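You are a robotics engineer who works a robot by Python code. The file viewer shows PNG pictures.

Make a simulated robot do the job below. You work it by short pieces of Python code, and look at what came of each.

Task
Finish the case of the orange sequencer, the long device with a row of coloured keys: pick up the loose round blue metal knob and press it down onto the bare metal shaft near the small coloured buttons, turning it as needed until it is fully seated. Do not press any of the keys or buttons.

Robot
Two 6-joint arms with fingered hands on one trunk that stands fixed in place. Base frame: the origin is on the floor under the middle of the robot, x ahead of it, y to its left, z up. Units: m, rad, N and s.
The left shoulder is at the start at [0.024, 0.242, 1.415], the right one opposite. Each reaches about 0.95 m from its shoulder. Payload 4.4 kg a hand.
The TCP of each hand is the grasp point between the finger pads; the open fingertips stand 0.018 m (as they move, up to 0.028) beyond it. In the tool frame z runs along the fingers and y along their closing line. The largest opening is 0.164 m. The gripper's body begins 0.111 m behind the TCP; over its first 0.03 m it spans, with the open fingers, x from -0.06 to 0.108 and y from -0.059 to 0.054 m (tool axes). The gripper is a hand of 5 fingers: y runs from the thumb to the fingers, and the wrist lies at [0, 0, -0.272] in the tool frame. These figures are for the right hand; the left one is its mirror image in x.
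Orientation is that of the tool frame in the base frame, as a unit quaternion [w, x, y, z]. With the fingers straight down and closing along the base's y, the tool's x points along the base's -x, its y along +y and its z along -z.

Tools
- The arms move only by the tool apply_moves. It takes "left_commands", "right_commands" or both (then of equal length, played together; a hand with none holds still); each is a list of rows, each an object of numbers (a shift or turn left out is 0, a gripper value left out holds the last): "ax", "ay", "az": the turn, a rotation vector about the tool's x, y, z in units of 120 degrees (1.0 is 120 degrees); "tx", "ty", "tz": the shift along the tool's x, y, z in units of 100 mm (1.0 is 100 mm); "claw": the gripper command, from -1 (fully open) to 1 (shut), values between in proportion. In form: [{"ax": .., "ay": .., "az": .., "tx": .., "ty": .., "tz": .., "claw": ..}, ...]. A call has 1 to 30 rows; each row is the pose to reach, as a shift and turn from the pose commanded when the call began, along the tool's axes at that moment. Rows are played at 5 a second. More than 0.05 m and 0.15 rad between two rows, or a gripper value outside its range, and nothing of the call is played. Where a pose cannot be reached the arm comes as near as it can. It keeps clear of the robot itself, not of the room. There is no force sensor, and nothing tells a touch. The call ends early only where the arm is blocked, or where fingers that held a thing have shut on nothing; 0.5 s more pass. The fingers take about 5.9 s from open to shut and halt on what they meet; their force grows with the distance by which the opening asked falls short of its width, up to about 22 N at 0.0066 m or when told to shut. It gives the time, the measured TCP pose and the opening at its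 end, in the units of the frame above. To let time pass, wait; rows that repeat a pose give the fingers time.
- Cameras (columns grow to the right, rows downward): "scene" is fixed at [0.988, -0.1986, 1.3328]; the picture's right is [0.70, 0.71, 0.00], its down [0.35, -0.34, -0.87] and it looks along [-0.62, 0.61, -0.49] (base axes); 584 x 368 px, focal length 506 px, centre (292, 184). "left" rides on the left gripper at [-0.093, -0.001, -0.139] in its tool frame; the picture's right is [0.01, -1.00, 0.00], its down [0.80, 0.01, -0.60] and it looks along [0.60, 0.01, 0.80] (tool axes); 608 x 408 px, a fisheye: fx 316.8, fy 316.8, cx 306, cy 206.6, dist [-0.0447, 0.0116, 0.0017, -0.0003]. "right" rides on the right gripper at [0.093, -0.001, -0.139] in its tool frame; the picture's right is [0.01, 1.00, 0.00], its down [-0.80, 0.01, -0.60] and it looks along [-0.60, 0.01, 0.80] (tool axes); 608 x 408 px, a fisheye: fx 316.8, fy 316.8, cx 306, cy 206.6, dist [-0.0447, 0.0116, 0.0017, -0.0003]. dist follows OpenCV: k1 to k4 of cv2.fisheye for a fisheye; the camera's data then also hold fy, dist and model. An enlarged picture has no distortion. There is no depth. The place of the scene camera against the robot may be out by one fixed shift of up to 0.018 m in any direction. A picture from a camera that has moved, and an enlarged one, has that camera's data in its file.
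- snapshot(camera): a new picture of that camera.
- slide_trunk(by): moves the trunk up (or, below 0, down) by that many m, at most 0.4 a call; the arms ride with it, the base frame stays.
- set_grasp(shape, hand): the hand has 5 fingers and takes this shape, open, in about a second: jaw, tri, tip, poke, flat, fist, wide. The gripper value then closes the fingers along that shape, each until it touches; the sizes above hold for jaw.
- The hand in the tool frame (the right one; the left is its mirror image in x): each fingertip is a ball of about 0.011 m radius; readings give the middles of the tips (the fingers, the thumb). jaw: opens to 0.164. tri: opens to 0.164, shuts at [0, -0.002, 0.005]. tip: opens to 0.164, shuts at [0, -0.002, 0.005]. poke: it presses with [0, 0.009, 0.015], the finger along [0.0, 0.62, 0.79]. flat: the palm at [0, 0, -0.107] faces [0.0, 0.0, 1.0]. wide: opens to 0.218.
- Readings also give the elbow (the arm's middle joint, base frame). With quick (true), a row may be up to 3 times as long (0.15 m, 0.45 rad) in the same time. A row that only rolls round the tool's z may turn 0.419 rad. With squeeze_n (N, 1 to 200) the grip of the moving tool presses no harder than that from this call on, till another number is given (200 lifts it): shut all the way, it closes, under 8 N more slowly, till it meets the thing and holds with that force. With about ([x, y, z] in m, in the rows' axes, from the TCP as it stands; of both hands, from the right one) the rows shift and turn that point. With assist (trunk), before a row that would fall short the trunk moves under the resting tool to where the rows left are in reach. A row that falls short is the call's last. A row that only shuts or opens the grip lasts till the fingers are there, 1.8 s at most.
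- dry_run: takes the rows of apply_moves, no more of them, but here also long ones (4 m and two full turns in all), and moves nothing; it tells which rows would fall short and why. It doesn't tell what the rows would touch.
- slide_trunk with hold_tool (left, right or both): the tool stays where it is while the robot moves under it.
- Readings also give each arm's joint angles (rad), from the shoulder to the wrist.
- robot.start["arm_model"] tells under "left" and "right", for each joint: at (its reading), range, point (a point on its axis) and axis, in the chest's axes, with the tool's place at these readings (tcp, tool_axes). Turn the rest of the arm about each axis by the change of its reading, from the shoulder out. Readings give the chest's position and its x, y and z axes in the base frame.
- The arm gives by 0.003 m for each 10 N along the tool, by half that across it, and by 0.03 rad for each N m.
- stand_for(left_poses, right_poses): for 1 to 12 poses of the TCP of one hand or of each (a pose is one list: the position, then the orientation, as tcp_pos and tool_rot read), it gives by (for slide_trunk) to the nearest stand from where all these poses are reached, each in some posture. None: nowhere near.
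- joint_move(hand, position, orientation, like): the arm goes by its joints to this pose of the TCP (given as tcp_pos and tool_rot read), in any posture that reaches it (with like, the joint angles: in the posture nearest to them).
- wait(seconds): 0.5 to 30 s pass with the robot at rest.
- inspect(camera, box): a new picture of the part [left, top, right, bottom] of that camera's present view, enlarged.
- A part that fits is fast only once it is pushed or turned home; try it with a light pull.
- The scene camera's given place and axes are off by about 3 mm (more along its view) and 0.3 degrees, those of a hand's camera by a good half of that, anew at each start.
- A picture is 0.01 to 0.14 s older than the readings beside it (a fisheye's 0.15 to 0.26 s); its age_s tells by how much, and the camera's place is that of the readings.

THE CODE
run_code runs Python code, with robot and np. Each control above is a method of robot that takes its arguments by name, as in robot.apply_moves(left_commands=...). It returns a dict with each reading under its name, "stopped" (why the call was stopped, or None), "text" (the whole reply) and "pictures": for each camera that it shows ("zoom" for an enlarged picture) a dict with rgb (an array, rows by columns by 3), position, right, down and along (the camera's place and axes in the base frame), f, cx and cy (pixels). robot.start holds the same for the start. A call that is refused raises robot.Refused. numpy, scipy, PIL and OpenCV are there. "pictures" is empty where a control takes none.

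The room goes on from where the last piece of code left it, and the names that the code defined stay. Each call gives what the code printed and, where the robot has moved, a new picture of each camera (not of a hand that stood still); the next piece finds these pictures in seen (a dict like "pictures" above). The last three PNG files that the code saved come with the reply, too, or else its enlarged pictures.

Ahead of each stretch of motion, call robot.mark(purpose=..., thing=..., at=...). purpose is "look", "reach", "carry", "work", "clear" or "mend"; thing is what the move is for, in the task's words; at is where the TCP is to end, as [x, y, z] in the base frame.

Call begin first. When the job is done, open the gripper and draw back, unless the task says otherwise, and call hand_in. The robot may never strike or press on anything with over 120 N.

Request:
begin()

```text
The code runs in /workdir/runs/start0.
time: 0.0
left_tcp_pos: [0.4196, 0.4499, 1.0147]
left_tool_rot: [-0.001, 0.0, 1.0, -0.001]
left_finger_gap: 0.1641
left_shape: jaw
left_fingertips: [[-0.0433, 0.0923, 0.0057], [-0.0142, 0.0934, 0.0062], [0.0144, 0.0934, 0.0057], [0.043, 0.0934, 0.006], [0.0, -0.0973, 0.0037]]
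left_joint angles: [0.173, 0.88, 0.0, 1.861, 0.941, -1.909, 1.857]
left_elbow: [0.1052, 0.5087, 1.2002]
right_tcp_pos: [0.6183, -0.0018, 1.0975]
right_tool_rot: [-0.001, 0.001, 1.0, 0.0]
right_finger_gap: 0.1639
right_shape: jaw
right_fingertips: [[0.0423, 0.0927, 0.0068], [0.0139, 0.0924, 0.0073], [-0.014, 0.093, 0.0074], [-0.0431, 0.0922, 0.0067], [-0.0002, -0.0963, 0.0035]]
right_joint angles: [1.054, -0.154, 0.0, 1.056, 0.065, -2.03, -1.148]
right_elbow: [0.3318, -0.1311, 1.2576]
trunk travel left (down, up): [-0.667, 0.075]
chest position: [0.0084, 0.0057, 1.415]
chest axes: [[1.0, 0.0, -0.0075], [0.0, 1.0, -0.0036], [0.0075, 0.0036, 1.0]]
at 0 s; pictures: scene, right, left
```

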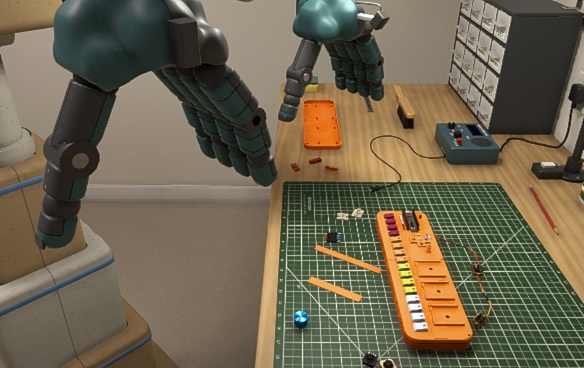

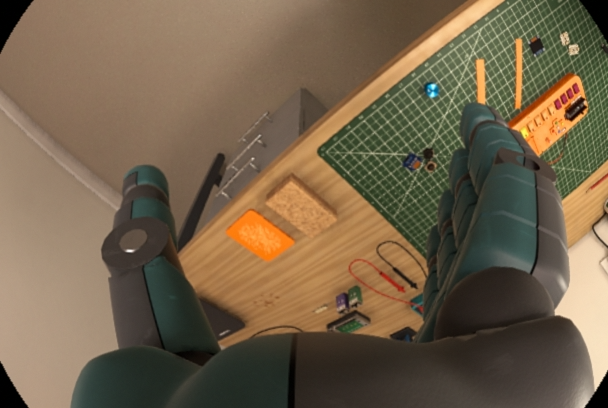

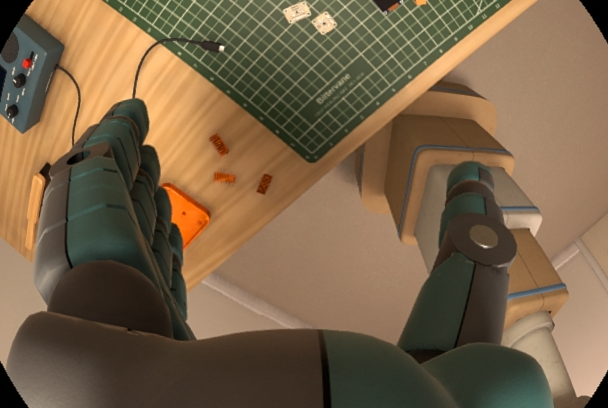

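```python
from PIL import Image
import json
print(robot.start.keys())
print(json.dumps(robot.start["arm_model"], default=lambda x: np.array(x).tolist()))
def save(p,name,scale=1):
    im=Image.fromarray(p['rgb'])
    if scale!=1: im=im.resize((int(im.width*scale),int(im.height*scale)),Image.LANCZOS)
    im.save(name)
def info(p): return {k:(np.round(v,4).tolist() if not isinstance(v,str) else v) for k,v in p.items() if k!='rgb'}
for c,p in robot.start['pictures'].items(): print(c,info(p))
r=robot.inspect(camera='scene',box=[270,295,335,340]); zk=r['pictures']['zoom']; print(info(zk), zk['rgb'].shape); save(zk,'a.png')
r=robot.inspect(camera='scene',box=[370,200,470,270]); zs=r['pictures']['zoom']; save(zs,'b.png')
r=robot.inspect(camera='scene',box=[350,195,520,360]); zz=r['pictures']['zoom']; save(zz,'c.png')
```

```text
dict_keys(['stopped', 'text', 'time', 'left_tcp_pos', 'left_tool_rot', 'left_finger_gap', 'left_shape', 'left_fingertips', 'left_joint angles', 'left_elbow', 'right_tcp_pos', 'right_tool_rot', 'right_finger_gap', 'right_shape', 'right_fingertips', 'right_joint angles', 'right_elbow', 'trunk travel left (down, up)', 'chest position', 'chest axes', 'pictures', 'arm_model'])
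{"left": {"at": [0.17314, 0.88, 0.0, 1.86087, 0.94056, -1.90939, 1.85773], "range": [[-1.15192, 2.96706], [-0.40143, 2.56563], [0.0, 0.0], [0.03491, 2.51327], [-2.86234, 2.86234], [-2.00713, 2.00713], [-3.00197, 3.00197]], "point": [[0.0112, 0.1654, 0.0017], [0.0148, 0.2373, 0.0023], [0.0305, 0.3189, -0.0636], [0.0975, 0.5077, -0.2122], [0.2046, 0.5018, -0.1934], [0.4045, 0.442, -0.1177], [0.4052, 0.4423, -0.1727]], "axis": [[0.0019, -0.9543, -0.2989], [0.984, -0.0515, 0.1706], [0.0, 0.0, 0.0], [0.0992, -0.6368, -0.7646], [-0.9005, 0.2694, -0.3413], [-0.2836, -0.9589, -0.0088], [-0.0118, -0.0057, 0.9999]], "slides": [false, false, false, false, false, false, false], "tcp": [0.4077, 0.4436, -0.3896], "tool_axes": [[-0.9999, 0.0006, -0.0118], [0.0006, 1.0, 0.0057], [0.0118, 0.0057, -0.9999]]}, "right": {"at": [1.05348, -0.15376, 0.0, 1.0554, 0.06545, -2.02999, -1.14843], "range": [[-1.15192, 2.96706], [-0.40143, 2.56563], [0.0, 0.0], [0.03491, 2.51327], [-2.86234, 2.86234], [-2.00713, 2.00713], [-3.00197, 3.00197]], "point": [[0.0112, -0.1755, 0.0005], [0.0296, -0.2443, 0.0107], [0.1128, -0.2136, -0.0475], [0.3221, -0.1341, -0.1575], [0.4206, -0.0922, -0.1373], [0.601, -0.0115, -0.0361], [0.6016, -0.0112, -0.0911]], "axis": [[-0.0018, -0.9564, 0.2921], [-0.4894, -0.2539, -0.8343], [0.0, 0.0, 0.0], [0.3807, -0.9229, 0.0576], [0.8125, 0.3636, 0.4557], [0.4087, -0.9127, -0.0006], [0.0125, 0.0063, -0.9999]], "slides": [false, false, false, false, false, false, false], "tcp": [0.6044, -0.0098, -0.3081], "tool_axes": [[-0.9999, 0.0014, -0.0125], [0.0013, 1.0, 0.0063], [0.0125, 0.0063, -0.9999]]}}
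scene {'position': [0.988, -0.1986, 1.3328], 'right': [0.6994, 0.7147, 0.0], 'down': [0.3526, -0.345, -0.8699], 'along': [-0.6217, 0.6084, -0.4933], 'f': 505.5, 'cx': 292.0, 'cy': 184.0, 'age_s': 0.039}
right {'position': [0.5253, -0.0035, 1.2335], 'right': [-0.0107, 0.9999, -0.0015], 'down': [0.8008, 0.0096, 0.5988], 'along': [0.5988, 0.0052, -0.8009], 'f': 316.8, 'cx': 306.0, 'cy': 206.6, 'fy': 316.8, 'dist': [-0.0447, 0.0116, 0.0017, -0.0003], 'model': 'fisheye', 'age_s': 0.259}
left {'position': [0.5139, 0.45, 1.1537], 'right': [-0.0145, -0.9999, 0.0018], 'down': [-0.7993, 0.0127, 0.6008], 'along': [-0.6008, 0.0072, -0.7994], 'f': 316.8, 'cx': 306.0, 'cy': 206.6, 'fy': 316.8, 'dist': [-0.0447, 0.0116, 0.0017, -0.0003], 'model': 'fisheye', 'age_s': 0.258}
{'position': [0.988, -0.1986, 1.3328], 'right': [0.6994, 0.7147, 0.0], 'down': [0.3526, -0.345, -0.8699], 'along': [-0.6217, 0.6084, -0.4933], 'f': 4134.2, 'cx': 206.1, 'cy': -907.7, 'age_s': 0.039} (368, 584, 3)
at 0 s; pictures: a.png, b.png, c.png
```

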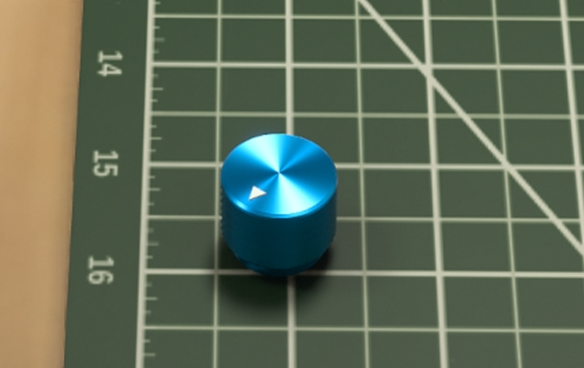

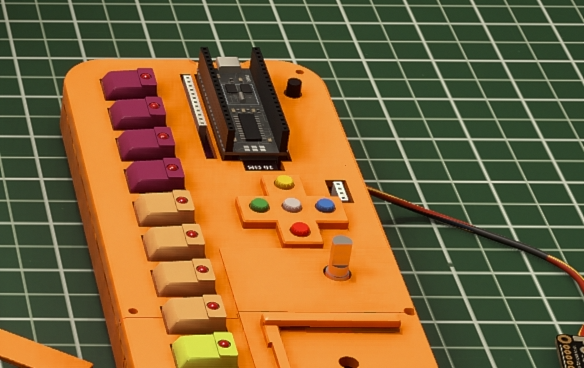

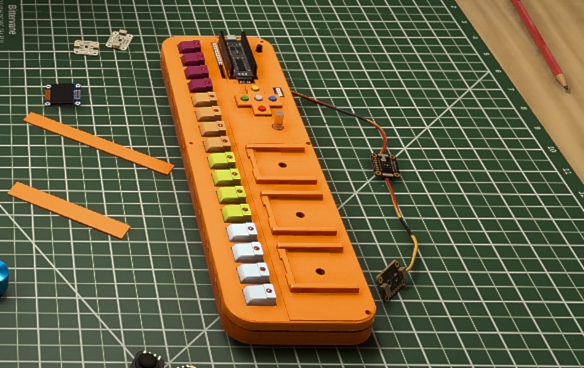

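```python
r=robot.inspect(camera='scene',box=[412,238,444,258]); zs2=r['pictures']['zoom']; save(zs2,'a.png',1.5); print(info(zs2))
r=robot.inspect(camera='right',box=[412,76,454,104]); rk=r['pictures']['zoom']; save(rk,'b.png',1.5); print(info(rk))
r=robot.inspect(camera='right',box=[530,100,590,140]); rs=r['pictures']['zoom']; save(rs,'c.png',1.5); print(info(rs))
```

```text
{'position': [0.988, -0.1986, 1.3328], 'right': [0.6994, 0.7147, 0.0], 'down': [0.3526, -0.345, -0.8699], 'along': [-0.6217, 0.6084, -0.4933], 'f': 8088.6, 'cx': -1884.0, 'cy': -840.0, 'age_s': 0.039}
{'position': [0.5253, -0.0035, 1.2335], 'right': [-0.0107, 0.9999, -0.0015], 'down': [0.8008, 0.0096, 0.5988], 'along': [0.5988, 0.0052, -0.8009], 'f': 2268.1, 'cx': -734.3, 'cy': 1255.3, 'age_s': 0.259}
{'position': [0.5253, -0.0035, 1.2335], 'right': [-0.0107, 0.9999, -0.0015], 'down': [0.8008, 0.0096, 0.5988], 'along': [0.5988, 0.0052, -0.8009], 'f': 1165.1, 'cx': -1048.5, 'cy': 770.5, 'age_s': 0.259}
at 0 s; pictures: a.png, b.png, c.png
```

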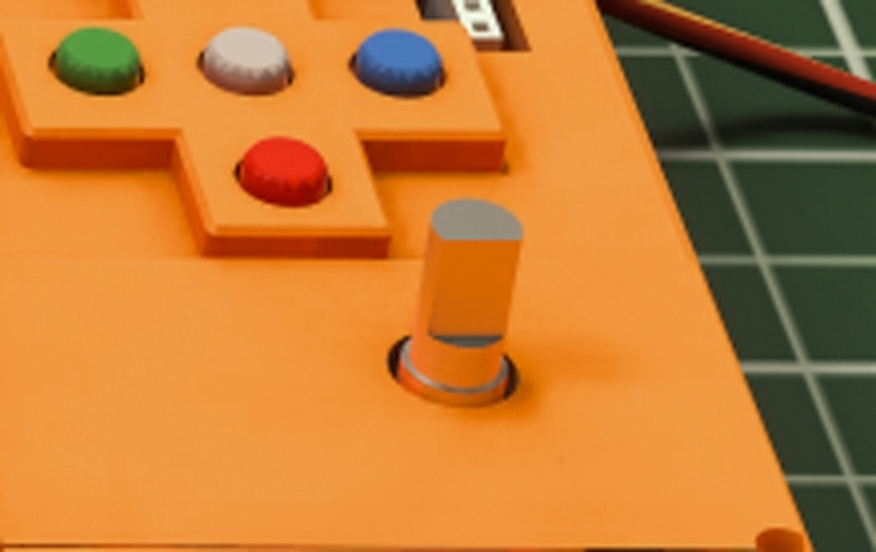

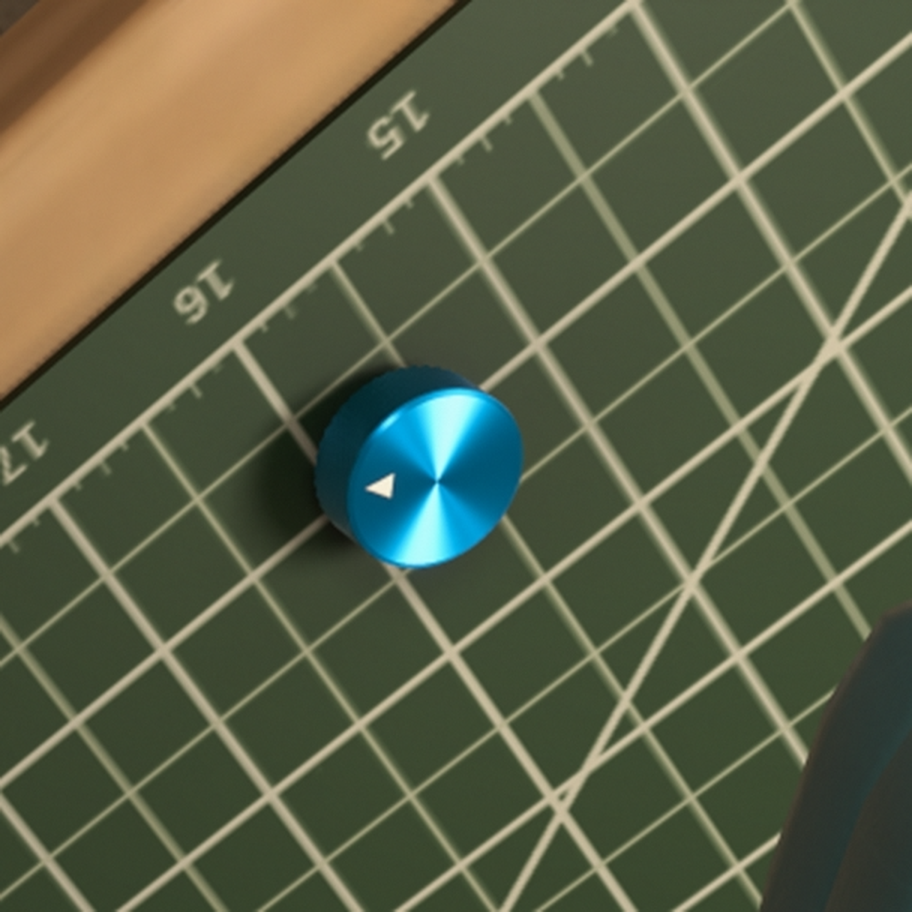

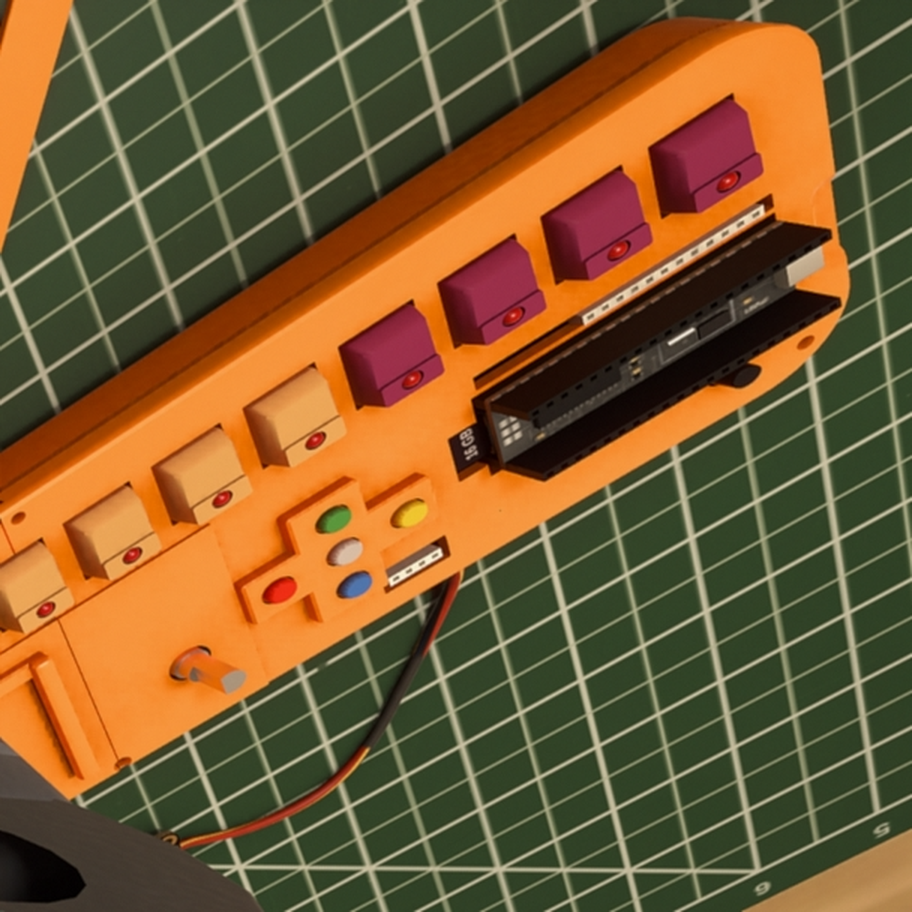

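```python
import cv2
from scipy.spatial.transform import Rotation as Rot
from scipy.optimize import least_squares
def ray(p,u,v):
    R=np.array([p['right'],p['down'],p['along']]).T
    if p.get('model')=='fisheye':
        K=np.array([[p['f'],0,p['cx']],[0,p['fy'],p['cy']],[0,0,1.]])
        xy=cv2.fisheye.undistortPoints(np.array([[[u,v]]],float),K,np.array(p['dist'],float))[0,0]
    else: xy=[(u-p['cx'])/p['f'],(v-p['cy'])/p['f']]
    d=R@np.array([xy[0],xy[1],1]); return np.array(p['position'],float),d/np.linalg.norm(d)
def proj(p,X):
    X=np.atleast_2d(X).astype(float)
    R=np.array([p['right'],p['down'],p['along']])
    c=(X-np.array(p['position']))@R.T
    if p.get('model')=='fisheye':
        K=np.array([[p['f'],0,p['cx']],[0,p['fy'],p['cy']],[0,0,1.]])
        return cv2.fisheye.projectPoints(c[None],np.zeros(3),np.zeros(3),K,np.array(p['dist'],float))[0][0]
    return np.c_[p['cx']+p['f']*c[:,0]/c[:,2],p['cy']+p['f']*c[:,1]/c[:,2]]
def tri(rays):
    A=np.zeros((3,3));b=np.zeros(3)
    for o,d in rays:
        M=np.eye(3)-np.outer(d,d);A+=M;b+=M@o
    X=np.linalg.solve(A,b)
    return X,[float(np.linalg.norm(np.cross(X-o,d))) for o,d in rays]
def onz(p,u,v,z):
    o,d=ray(p,u,v); return o+d*(z-o[2])/d[2]
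print('knob top',tri([ray(zk,279,173),ray(rk,437/1.5,481/1.5)]))
print('shaft top',tri([ray(zs2,476/1.5,224/1.5),ray(rs,233/1.5,681/1.5)]))
print('red',tri([ray(zs2,284/1.5,163/1.5),ray(rs,280/1.5,590/1.5)]))
print('grid15/1',tri([ray(zk,290,163),ray(rk,539/1.5,347/1.5)]))
print('grid16/0',tri([ray(zk,146,272),ray(rk,237/1.5,345/1.5)]))
print('grid15/0',tri([ray(zk,150,164),ray(rk,430/1.5,178/1.5)]))
print('grid14/0',tri([ray(zk,152,65),ray(rk,634/1.5,3/1.5)]))
r=robot.inspect(camera='right',box=[520,20,590,70]); r1=r['pictures']['zoom']; save(r1,'a.png',1.5); print(info(r1))
r=robot.inspect(camera='left',box=[270,0,410,60]); l1=r['pictures']['zoom']; save(l1,'b.png',1.5); print(info(l1))
r=robot.inspect(camera='scene',box=[300,195,380,250]); s1=r['pictures']['zoom']; save(s1,'c.png',1.5); print(info(s1))
```

```text
knob top (array([0.62707291, 0.17144289, 0.8298375 ]), [0.0003444217586510236, 0.0003444217586509363])
shaft top (array([0.67434833, 0.41412941, 0.84714961]), [0.0020682726587756663, 0.0020682726587756876])
red (array([0.65618832, 0.42064398, 0.8389337 ]), [0.0024317701247125, 0.0024317701247125257])
grid15/1 (array([0.6160515 , 0.18545456, 0.81497982]), [0.00036004345057519656, 0.0003600434505750261])
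grid16/0 (array([0.6163262 , 0.15081818, 0.81401539]), [7.476546234664306e-05, 7.4765462346631e-05])
grid15/0 (array([0.5987241 , 0.16825082, 0.81441325]), [0.0003663019440762338, 0.00036630194407609283])
grid14/0 (array([0.58121298, 0.18550602, 0.81455885]), [0.0003519728159466573, 0.00035197281594645025])
{'position': [0.5253, -0.0035, 1.2335], 'right': [-0.0107, 0.9999, -0.0015], 'down': [0.8008, 0.0096, 0.5988], 'along': [0.5988, 0.0052, -0.8009], 'f': 775.5, 'cx': -702.7, 'cy': 958.4, 'age_s': 0.259}
{'position': [0.5139, 0.45, 1.1537], 'right': [-0.0145, -0.9999, 0.0018], 'down': [-0.7993, 0.0127, 0.6008], 'along': [-0.6008, 0.0072, -0.7994], 'f': 1100.2, 'cx': 150.7, 'cy': 1036.4, 'age_s': 0.258}
{'position': [0.988, -0.1986, 1.3328], 'right': [0.6994, 0.7147, 0.0], 'down': [0.3526, -0.345, -0.8699], 'along': [-0.6217, 0.6084, -0.4933], 'f': 3382.5, 'cx': -29.2, 'cy': -73.6, 'age_s': 0.039}
at 0 s; pictures: a.png, b.png, c.png
```

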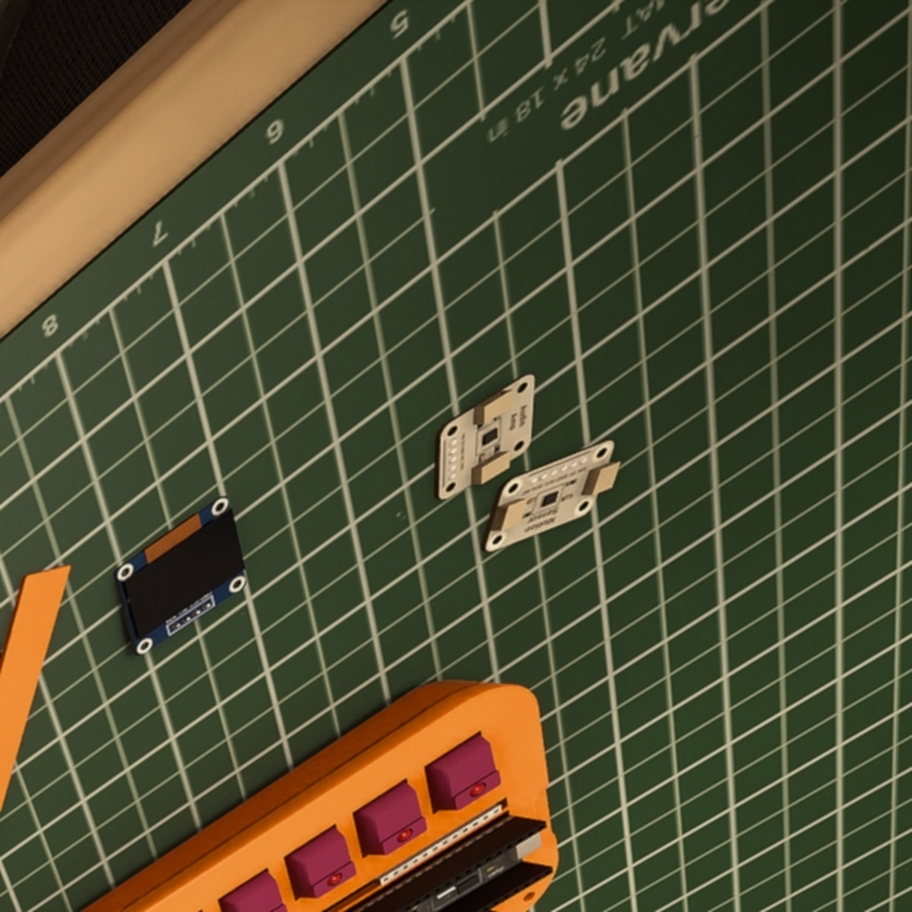

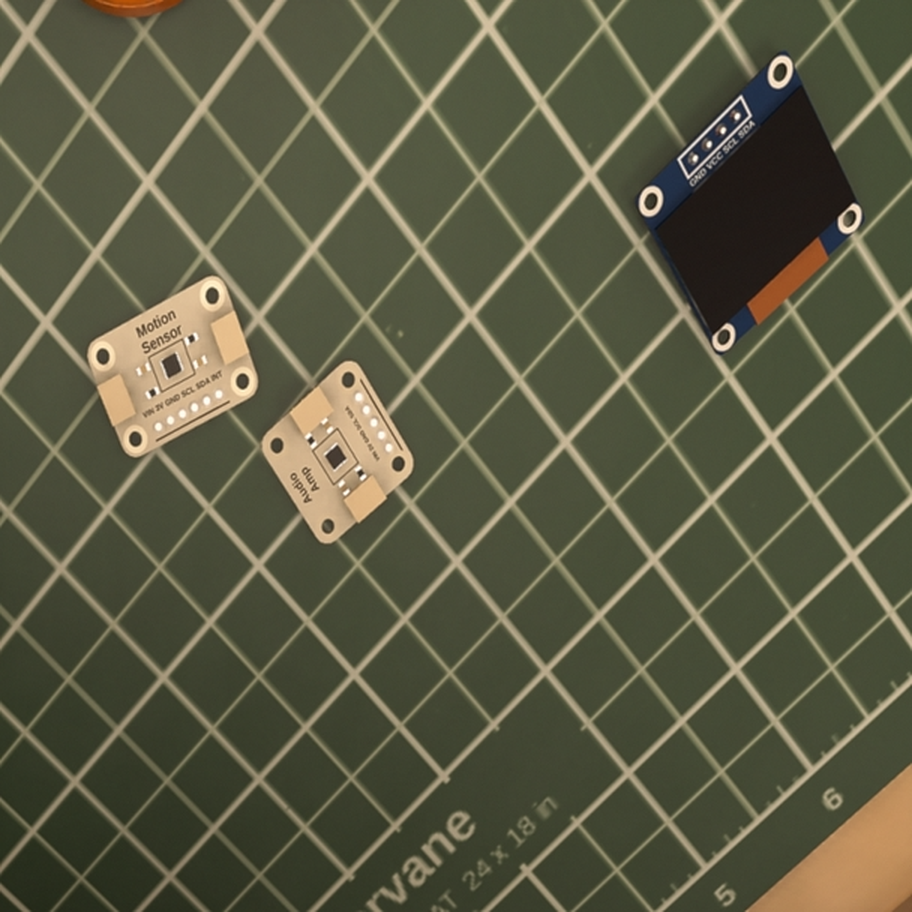

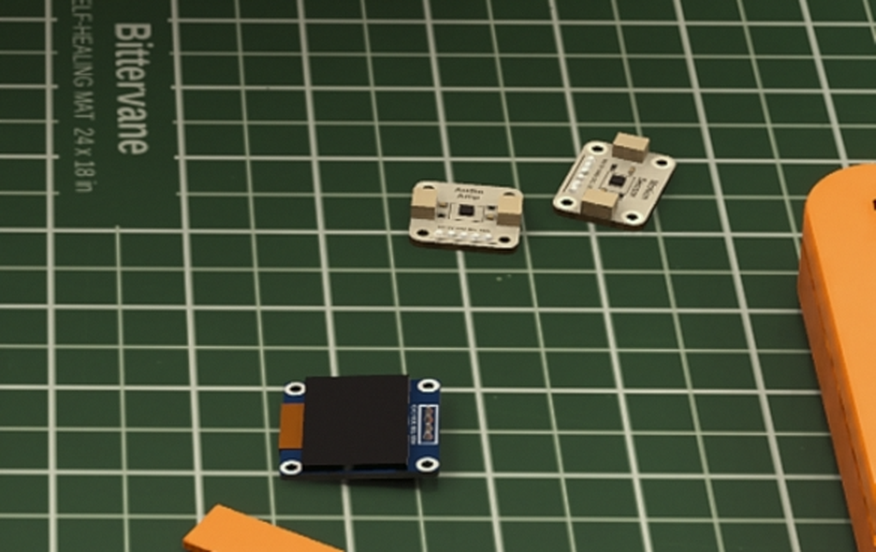

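```python
IN=0.0254
def matX(m,ij,s=IN):
    ij=np.atleast_2d(ij).astype(float); c,sn=np.cos(m[3]),np.sin(m[3])
    return np.c_[m[0]+s*(c*ij[:,0]-sn*ij[:,1]),m[1]+s*(sn*ij[:,0]+c*ij[:,1]),np.full(len(ij),m[2])]
def adj(p,d):
    q=dict(p); R=Rot.from_rotvec(d[3:6]).as_matrix()
    q['position']=np.array(p['position'])+d[:3]
    for k in ('right','down','along'): q[k]=R@np.array(p[k])
    return q
obs=[('r',r1,(5,0),(402/1.5,58/1.5)),('r',r1,(6,0),(281/1.5,161/1.5)),('r',r1,(8,0),(56/1.5,354/1.5)),('r',r1,(4,2),(559/1.5,163/1.5)),
('r',rk,(15,1),(539/1.5,347/1.5)),('r',rk,(16,0),(237/1.5,345/1.5)),('r',rk,(15,0),(430/1.5,178/1.5)),
('l',l1,(6,0),(812/1.5,771/1.5)),('l',l1,(5,0),(704/1.5,865/1.5)),('l',l1,(4,2),(443/1.5,776/1.5)),('l',l1,(5,2),(547/1.5,672/1.5)),
('s',s1,(5,2),(185/1.5,230/1.5)),('s',s1,(5,1),(52/1.5,230/1.5)),('s',s1,(4,2),(181/1.5,159/1.5)),('s',zk,(15,1),(290,163)),('s',zk,(16,0),(146,272)),('s',zk,(14,0),(152,65))]
def res(x):
    out=[]
    for c,p,ij,uv in obs:
        q=adj(p,np.r_[x[4:7],0,0,0]) if c=='s' else p
        o,d=ray(q,*uv); out+=list(np.cross(matX(x,ij)[0]-o,d)*1000)
    return np.array(out)
s=least_squares(res,[0.33,0.43,0.8,-0.78,0,0,0]); print(s.x, np.abs(s.fun).max()); x0=s.x
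# tiles
tiles={'s':[],'r':[],'l':[]}
for bx in [(275,185),(345,185),(430,185),(275,240),(340,240),(450,240),(275,305),(340,305),(480,305),(410,315)]:
    tiles['s'].append(robot.inspect(camera='scene',box=[bx[0],bx[1],bx[0]+80,min(368,bx[1]+52)])['pictures']['zoom'])
for bx in [(335,125),(385,95),(425,55),(470,25),(520,15),(370,170),(550,45),(555,125)]:
    tiles['r'].append(robot.inspect(camera='right',box=[bx[0],bx[1],bx[0]+45,bx[1]+45])['pictures']['zoom'])
for bx in [(170,0),(240,30),(300,0),(280,80),(360,10),(420,0)]:
    tiles['l'].append(robot.inspect(camera='left',box=[bx[0],bx[1],bx[0]+70,bx[1]+60])['pictures']['zoom'])
```

```text
[ 0.33161791  0.44275994  0.80019708 -0.78435763  0.0071074   0.00121242
 -0.00856356] 1.069085726891128
at 0 s; pictures: 032_zoom.png, 033_zoom.png, 034_zoom.png
```

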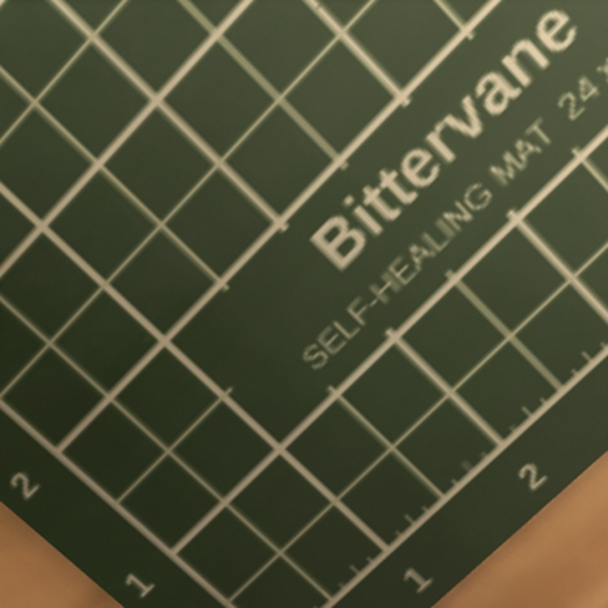

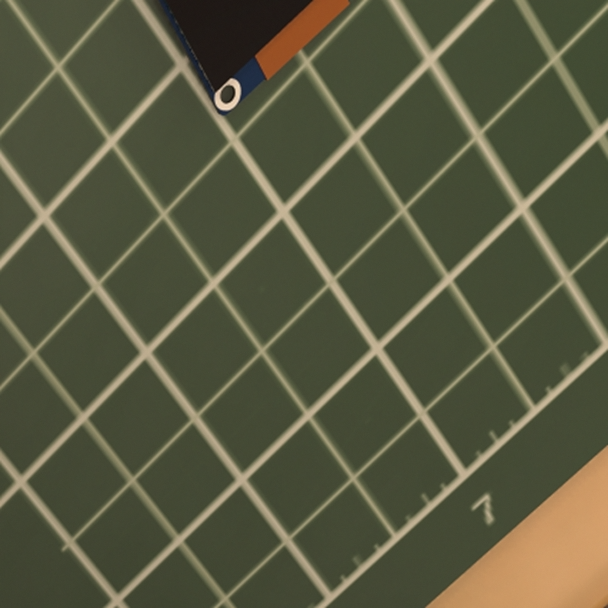

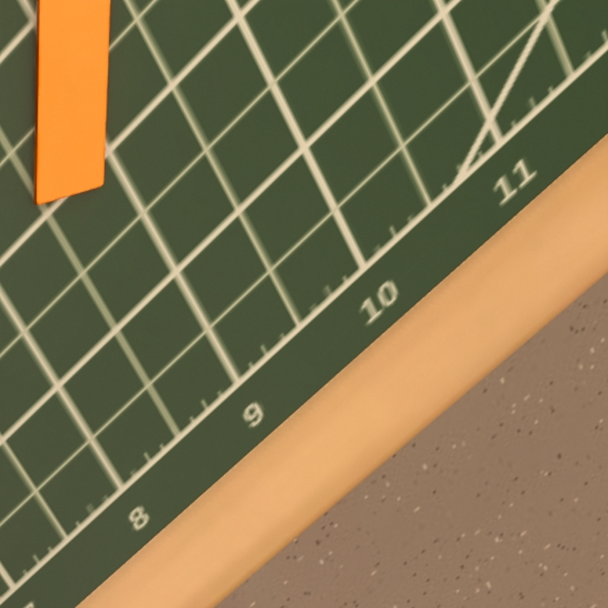

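```python
def detect(p,m,rng=3.0,thr=0.85):
    g=p['rgb'].astype(np.float32).mean(2); H,W=g.shape
    st=0.1; half=4.5; n=int((half+rng)/st); a=np.arange(-n,n+1)*st
    t=np.arange(-int(half/st),int(half/st)+1)*st
    pr=np.exp(-(t/0.65)**2); T=np.maximum(pr[None,:],pr[:,None]).astype(np.float32)
    A,B=np.meshgrid(a,a); out=[]
    for i in range(1,23):
        for j in range(1,17):
            X=matX(m,(i,j))[0]
            if (X-np.array(p['position']))@np.array(p['along'])<0.02: continue
            cs=proj(p,matX(m,[(i+sx*0.24,j+sy*0.24) for sx in(-1,1) for sy in(-1,1)]))
            if cs.min()<0 or cs[:,0].max()>W-1 or cs[:,1].max()>H-1: continue
            uv=proj(p,matX(m,np.c_[i+A.ravel()/25.4,j+B.ravel()/25.4])).astype(np.float32)-0.5
            patch=cv2.remap(g,uv[:,0].reshape(A.shape),uv[:,1].reshape(A.shape),cv2.INTER_LINEAR,borderMode=cv2.BORDER_REPLICATE)
            c=cv2.matchTemplate(patch,T,cv2.TM_CCOEFF_NORMED)
            y,x=np.unravel_index(c.argmax(),c.shape)
            if c.max()<thr or x in(0,c.shape[1]-1) or y in (0,c.shape[0]-1): continue
            dx=0.5*(c[y,x-1]-c[y,x+1])/(c[y,x-1]-2*c[y,x]+c[y,x+1]); dy=0.5*(c[y-1,x]-c[y+1,x])/(c[y-1,x]-2*c[y,x]+c[y+1,x])
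            k=(c.shape[0]-1)/2
            out.append(((i,j),proj(p,matX(m,(i+(x+dx-k)*st/25.4,j+(y+dy-k)*st/25.4)))[0]))
    return out
D={'s':np.r_[x0[4:7],0,0,0],'r':np.zeros(6),'l':np.zeros(6)}; M=x0[:4].copy()
for it in range(2):
    OB=[]
    for c in tiles:
        for p in tiles[c]:
            d=detect(adj(p,D[c]),M)
            if d: OB.append((c,p,np.array([a for a,b in d]),np.array([b for a,b in d])))
    def res(x):
        out=[]
        for c,p,ij,uv in OB:
            k={'s':4,'r':10,'l':16}[c]; q=adj(p,x[k:k+6]); X=matX(x,ij)
            for Xi,u in zip(X,uv):
                o,d=ray(q,*u); out+=list(np.cross(Xi-o,d)*1000/0.1)
        out+=list(x[4:7]/0.012)+list(x[7:10]/0.004)+list(x[10:13]/0.0015)+list(x[13:16]/0.003)+list(x[16:19]/0.0015)+list(x[19:22]/0.003)
        return np.array(out)
    s=least_squares(res,np.r_[M,D['s'],D['r'],D['l']],loss='soft_l1',x_scale=0.001)
    M=s.x[:4];D={'s':s.x[4:10],'r':s.x[10:16],'l':s.x[16:22]}
    print({c:sum(len(o[2]) for o in OB if o[0]==c) for c in 'srl'},np.sqrt(np.mean(s.fun[:-18]**2))*0.1, M,{k:np.round(v*1000,2) for k,v in D.items()})
S=lambda p:adj(p,D['s']); R0=lambda p:adj(p,D['r'])
print('knob top',tri([ray(S(zk),279,173),ray(R0(rk),437/1.5,481/1.5)]))
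print('shaft top',tri([ray(S(zs2),476/1.5,224/1.5),ray(R0(rs),233/1.5,681/1.5)]))
print('red',tri([ray(S(zs2),284/1.5,163/1.5),ray(R0(rs),280/1.5,590/1.5)]))
r=robot.inspect(camera='right',box=[538,120,558,140]); rs2=r['pictures']['zoom']; save(rs2,'c.png',1.5); print(info(rs2))
r=robot.inspect(camera='scene',box=[286,307,318,332]); zk2=r['pictures']['zoom']; save(zk2,'b.png',1.5); print(info(zk2))
```

```text
{'s': 163, 'r': 122, 'l': 26} 0.038601000318565594 [ 0.3328486   0.44389936  0.80365542 -0.78607236] {'s': array([ 8.  ,  1.98, -1.57, -2.25, -2.26, -0.28]), 'r': array([ 0.54,  0.52,  1.92,  1.95, -1.42, -1.35]), 'l': array([-0.67, -0.55, -1.82,  1.02,  0.3 ,  0.11])}
{'s': 162, 'r': 122, 'l': 29} 0.03868928096754551 [ 0.33259481  0.44363694  0.80375638 -0.78593502] {'s': array([ 7.84,  1.81, -1.47, -2.26, -2.26, -0.13]), 'r': array([ 0.35,  0.28,  2.02,  1.95, -1.42, -1.21]), 'l': array([-0.47, -0.31, -1.92, -0.36,  1.66,  0.25])}
knob top (array([0.6312511 , 0.17747966, 0.81993193]), [5.281765258734647e-05, 5.28176525874669e-05])
shaft top (array([0.67940736, 0.42451476, 0.83856409]), [6.7144821289453364e-06, 6.714482128938208e-06])
red (array([0.66085293, 0.43145614, 0.82990318]), [0.0003683743371128637, 0.0003683743371130523])
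{'position': [0.5253, -0.0035, 1.2335], 'right': [-0.0107, 0.9999, -0.0015], 'down': [0.8008, 0.0096, 0.5988], 'along': [0.5988, 0.0052, -0.8009], 'f': 2268.1, 'cx': -2028.9, 'cy': 1044.1, 'age_s': 0.259}
{'position': [0.988, -0.1986, 1.3328], 'right': [0.6994, 0.7147, 0.0], 'down': [0.3526, -0.345, -0.8699], 'along': [-0.6217, 0.6084, -0.4933], 'f': 7441.5, 'cx': 144.8, 'cy': -1810.6, 'age_s': 0.039}
at 0 s; pictures: c.png, b.png
```

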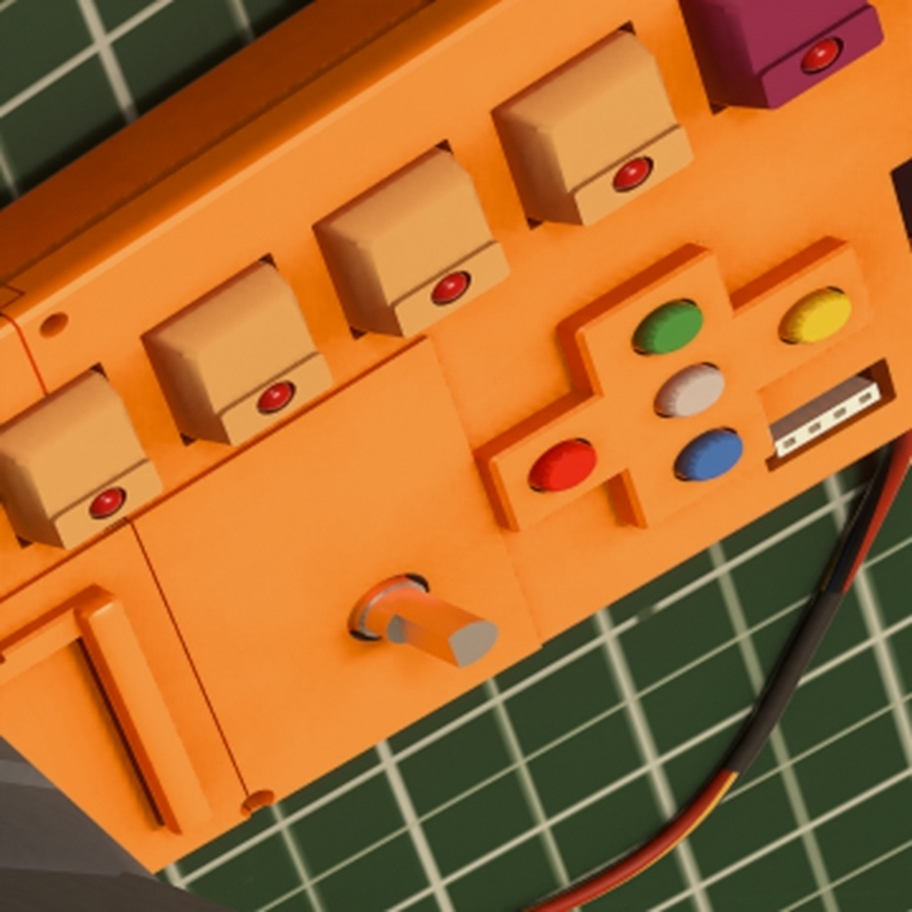

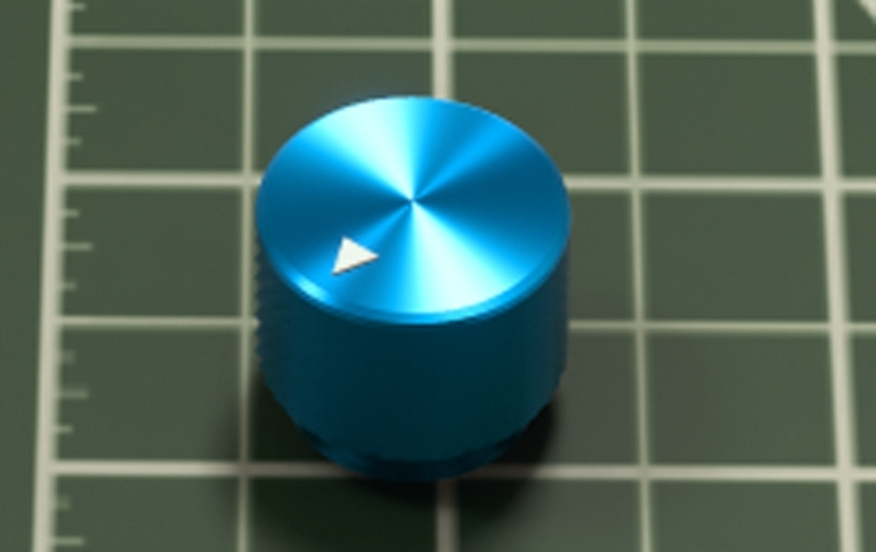

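```python
K,e=tri([ray(S(zk2),413/1.5,201/1.5),ray(R0(rk),437/1.5,481.5/1.5)]); print(K,e)
for p,uv in [(S(zk2),(332,275)),(R0(rk),(365,489))]:
    d=onz(p,uv[0]/1.5,uv[1]/1.5,K[2])-K; print('pointer',d,np.degrees(np.arctan2(d[1],d[0])))
a=tri([ray(S(zs2),438/1.5,239/1.5),ray(R0(rs2),449/1.5,637/1.5)]); b=tri([ray(S(zs2),521/1.5,239/1.5),ray(R0(rs2),461/1.5,667/1.5)]); print(a,b)
zt=(a[0][2]+b[0][2])/2
for p,u1,u2 in [(S(zs2),(438,239),(521,239)),(R0(rs2),(449,637),(461,667))]:
    d=onz(p,u2[0]/1.5,u2[1]/1.5,zt)-onz(p,u1[0]/1.5,u1[1]/1.5,zt); print('flat',d,np.linalg.norm(d),'normal',np.degrees(np.arctan2(d[1],d[0]))-90)
def T2(a,b): return tri([ray(S(zs2),a[0]/1.5,a[1]/1.5),ray(R0(rs2),b[0]/1.5,b[1]/1.5)])
print('flat bottom',T2((428,335),(395,615)))
print('screw hole',T2((783,541),(258,802)))
print('cross corner top',T2((388,232),(622,470)),T2((210,232),(495,460)),T2((388,232),(518,530)))
print('red',T2((284,160),(565,465)),'blue',T2((398,53),(712,455)))
def T3(a,b): return tri([ray(S(zs),a[0],a[1]),ray(R0(rs2),b[0]/1.5,b[1]/1.5)])
print('LEDs',T3((182,200),(632,173)),T3((192,234),(450,287)),T3((203,269),(276,397)),T3((213,306),(107,503)))
def circ(c,r,n=60,R=np.eye(3)):
    t=np.linspace(0,2*np.pi,n); return np.array(c)+np.c_[r*np.cos(t),r*np.sin(t),0*t]@R.T
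def overlay(p,curves,name,sc=1.5):
    im=cv2.resize(p['rgb'],None,fx=sc,fy=sc,interpolation=cv2.INTER_CUBIC)
    cols=[(255,0,0),(0,255,0),(255,255,0),(255,0,255),(0,255,255),(255,255,255)]
    for k,c in enumerate(curves):
        uv=proj(p,c)*sc-0.5
        cv2.polylines(im,[np.round(uv*16).astype(np.int32)],False,cols[k%6],1,cv2.LINE_AA,4)
    Image.fromarray(im).save(name)
SH=np.array([0.67940,0.42450,0.8386])
cs=[circ(SH,0.003),circ(SH-[0,0,0.0085],0.003),circ(SH-[0,0,0.0125],0.0045)]
overlay(S(zs2),cs,'a.png');overlay(R0(rs2),cs,'b.png')
overlay(S(zk2),[circ(K,0.0095),circ(K-[0,0,0.0125],0.010),circ([K[0],K[1],M[2]],0.0085)],'c.png')
```

```text
[0.63125801 0.17740312 0.82009069] [3.073729929711672e-05, 3.073729929709149e-05]
pointer [ 0.00096613 -0.00817154  0.        ] -83.25715170210295
pointer [ 0.00090147 -0.00820603  0.        ] -83.73095818262418
(array([0.67868971, 0.4209857 , 0.83882869]), [4.7570302952007556e-05, 4.75703029519845e-05]) (array([0.6825246 , 0.42506376, 0.83868191]), [1.3561982182054115e-05, 1.3561982182242729e-05])
flat [0.00390666 0.00399073 0.        ] 0.005584615044656552 normal -44.39014462681138
flat [0.00375268 0.00383141 0.        ] 0.005363055309238588 normal -44.40524522022183
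flat bottom (array([0.67903625, 0.4211178 , 0.83088179]), [2.68060444870579e-05, 2.6806044487448292e-05])
screw hole (array([0.70547635, 0.42321025, 0.82690032]), [0.0001333910078061743, 0.00013339100780614365])
cross corner top (array([0.66349819, 0.4449515 , 0.82095508]), [0.0021478340699276144, 0.0021478340699276964]) (array([0.66061609, 0.42356058, 0.82853165]), [0.00015527319260008515, 0.00015527319260001858]) (array([0.66919459, 0.43211618, 0.82846273]), [1.861874680419703e-05, 1.8618746804176513e-05])
red (array([0.66080914, 0.43145777, 0.83011809]), [0.0003849802080227989, 0.0003849802080227585]) blue (array([0.6593811 , 0.44804359, 0.83017454]), [0.0002582797055114197, 0.0002582797055114736])
LEDs (array([0.62703005, 0.41573998, 0.83135606]), [8.285701094366073e-05, 8.285701094362338e-05]) (array([0.63979732, 0.40299432, 0.8313124 ]), [8.186231616771421e-05, 8.18623161676698e-05]) (array([0.6526172 , 0.39046233, 0.83126043]), [0.00011913341219988565, 0.00011913341219985986]) (array([0.66535266, 0.37743593, 0.83133615]), [9.538327016416232e-06, 9.53832701640615e-06])
at 0 s; pictures: a.png, b.png, c.png
```

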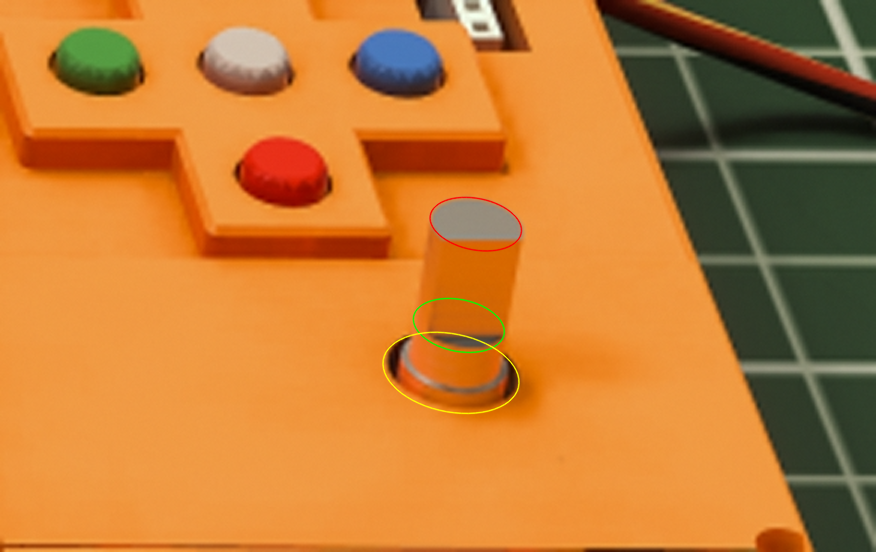

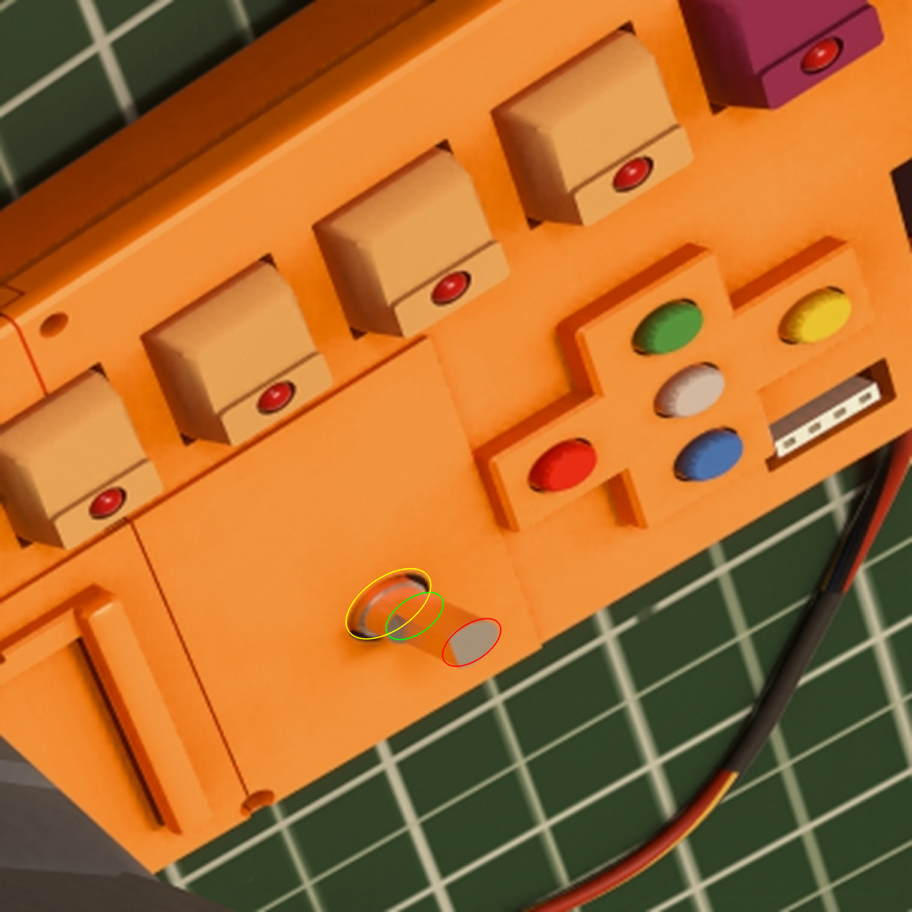

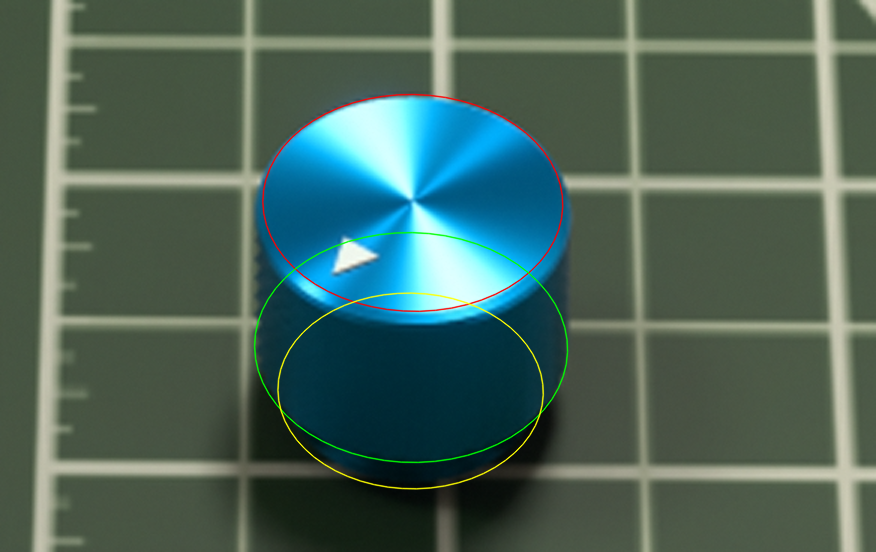

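```python
def Rdown(psi):
    a=np.radians(psi); y=np.array([np.cos(a),np.sin(a),0]); z=np.array([0,0,-1.]); return np.c_[np.cross(y,z),y,z]
def quat(R):
    q=Rot.from_matrix(R).as_quat(); return [float(q[3]),float(q[0]),float(q[1]),float(q[2])]
def qR(q): return Rot.from_quat([q[1],q[2],q[3],q[0]]).as_matrix()
def pose(p,psi): return [float(v) for v in p]+quat(Rdown(psi))
for name,ps in [('knob',[pose([K[0],K[1],0.82],30)]),('shaft',[pose([SH[0],SH[1],0.84],69)]),
   ('all',[pose([K[0],K[1],0.82],30),pose([K[0],K[1],0.9],30),pose([SH[0],SH[1],0.835],69),pose([SH[0],SH[1],0.92],69),pose([SH[0],SH[1],0.84],-111)]),
   ('far',[pose([K[0],K[1],0.82],30),pose([K[0],K[1],0.9],30),pose([SH[0]+0.02,SH[1]+0.005,0.835],69),pose([SH[0]+0.02,SH[1],0.92],69)])]:
    r=robot.stand_for(left_poses=ps); print(name,r['text'])
print(robot.stand_for(right_poses=[pose([K[0],K[1],0.82],30),pose([SH[0],SH[1],0.84],69)])['text'])
```

```text
knob by: -0.2
shaft by: None
all by: None
far by: None
by: None
at 0 s; pictures: scene
```

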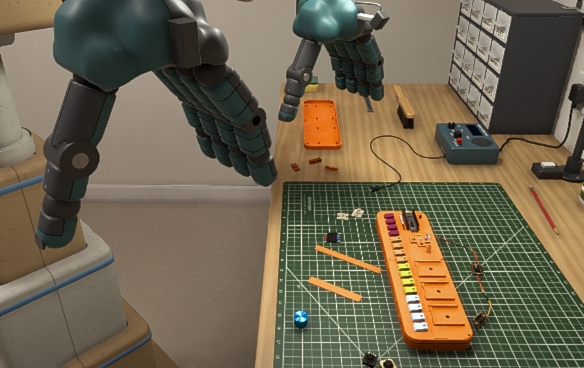

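```python
AM=robot.start['arm_model']['left']
def fk(q,AM=AM,pts=False):
    R=np.eye(3);t=np.zeros(3);P=[]
    for i in range(7):
        ax=np.array(AM['axis'][i]);p=np.array(AM['point'][i]); P.append(R@p+t)
        if not ax.any(): continue
        Ri=Rot.from_rotvec(ax/np.linalg.norm(ax)*(q[i]-AM['at'][i])).as_matrix()
        t=R@(p-Ri@p)+t;R=R@Ri
    out=(R@np.array(AM['tcp'])+t, R@np.array(AM['tool_axes']).T)
    return out+(P,) if pts else out
print(fk(robot.start['left_joint angles']))
def Rlean(psi,lean,head):
    h=np.radians(head); ax=np.array([np.sin(h),-np.cos(h),0])
    return Rot.from_rotvec(ax*np.radians(lean)).as_matrix()@Rdown(psi)
print(Rlean(90,20,0)[:,2])
for lean in (3,6,9,12,15,20,25,30):
    R=Rlean(90,lean,15)
    print(lean,robot.stand_for(left_poses=[[SH[0],SH[1],0.84]+quat(R)])['text'])
for x in (0.62,0.63,0.64,0.65,0.66,0.67):
    print(x,robot.stand_for(left_poses=[pose([x,SH[1],0.84],90)])['text'])
```

```text
(array([ 0.40771411,  0.44344964, -0.38962815]), array([[-0.99989661,  0.00153991,  0.01200573],
       [ 0.00153513,  1.00000164,  0.00520329],
       [-0.01200111,  0.00521466, -0.99990026]]))
[ 0.34202014  0.         -0.93969262]
3 by: -0.3
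6 by: -0.3
9 by: -0.3
12 by: -0.3
15 by: -0.3
20 by: -0.4
25 by: -0.3
30 by: -0.3
0.62 by: -0.2
0.63 by: -0.2
0.64 by: -0.2
0.65 by: None
0.66 by: -0.3
0.67 by: None
at 0 s; pictures: scene
```

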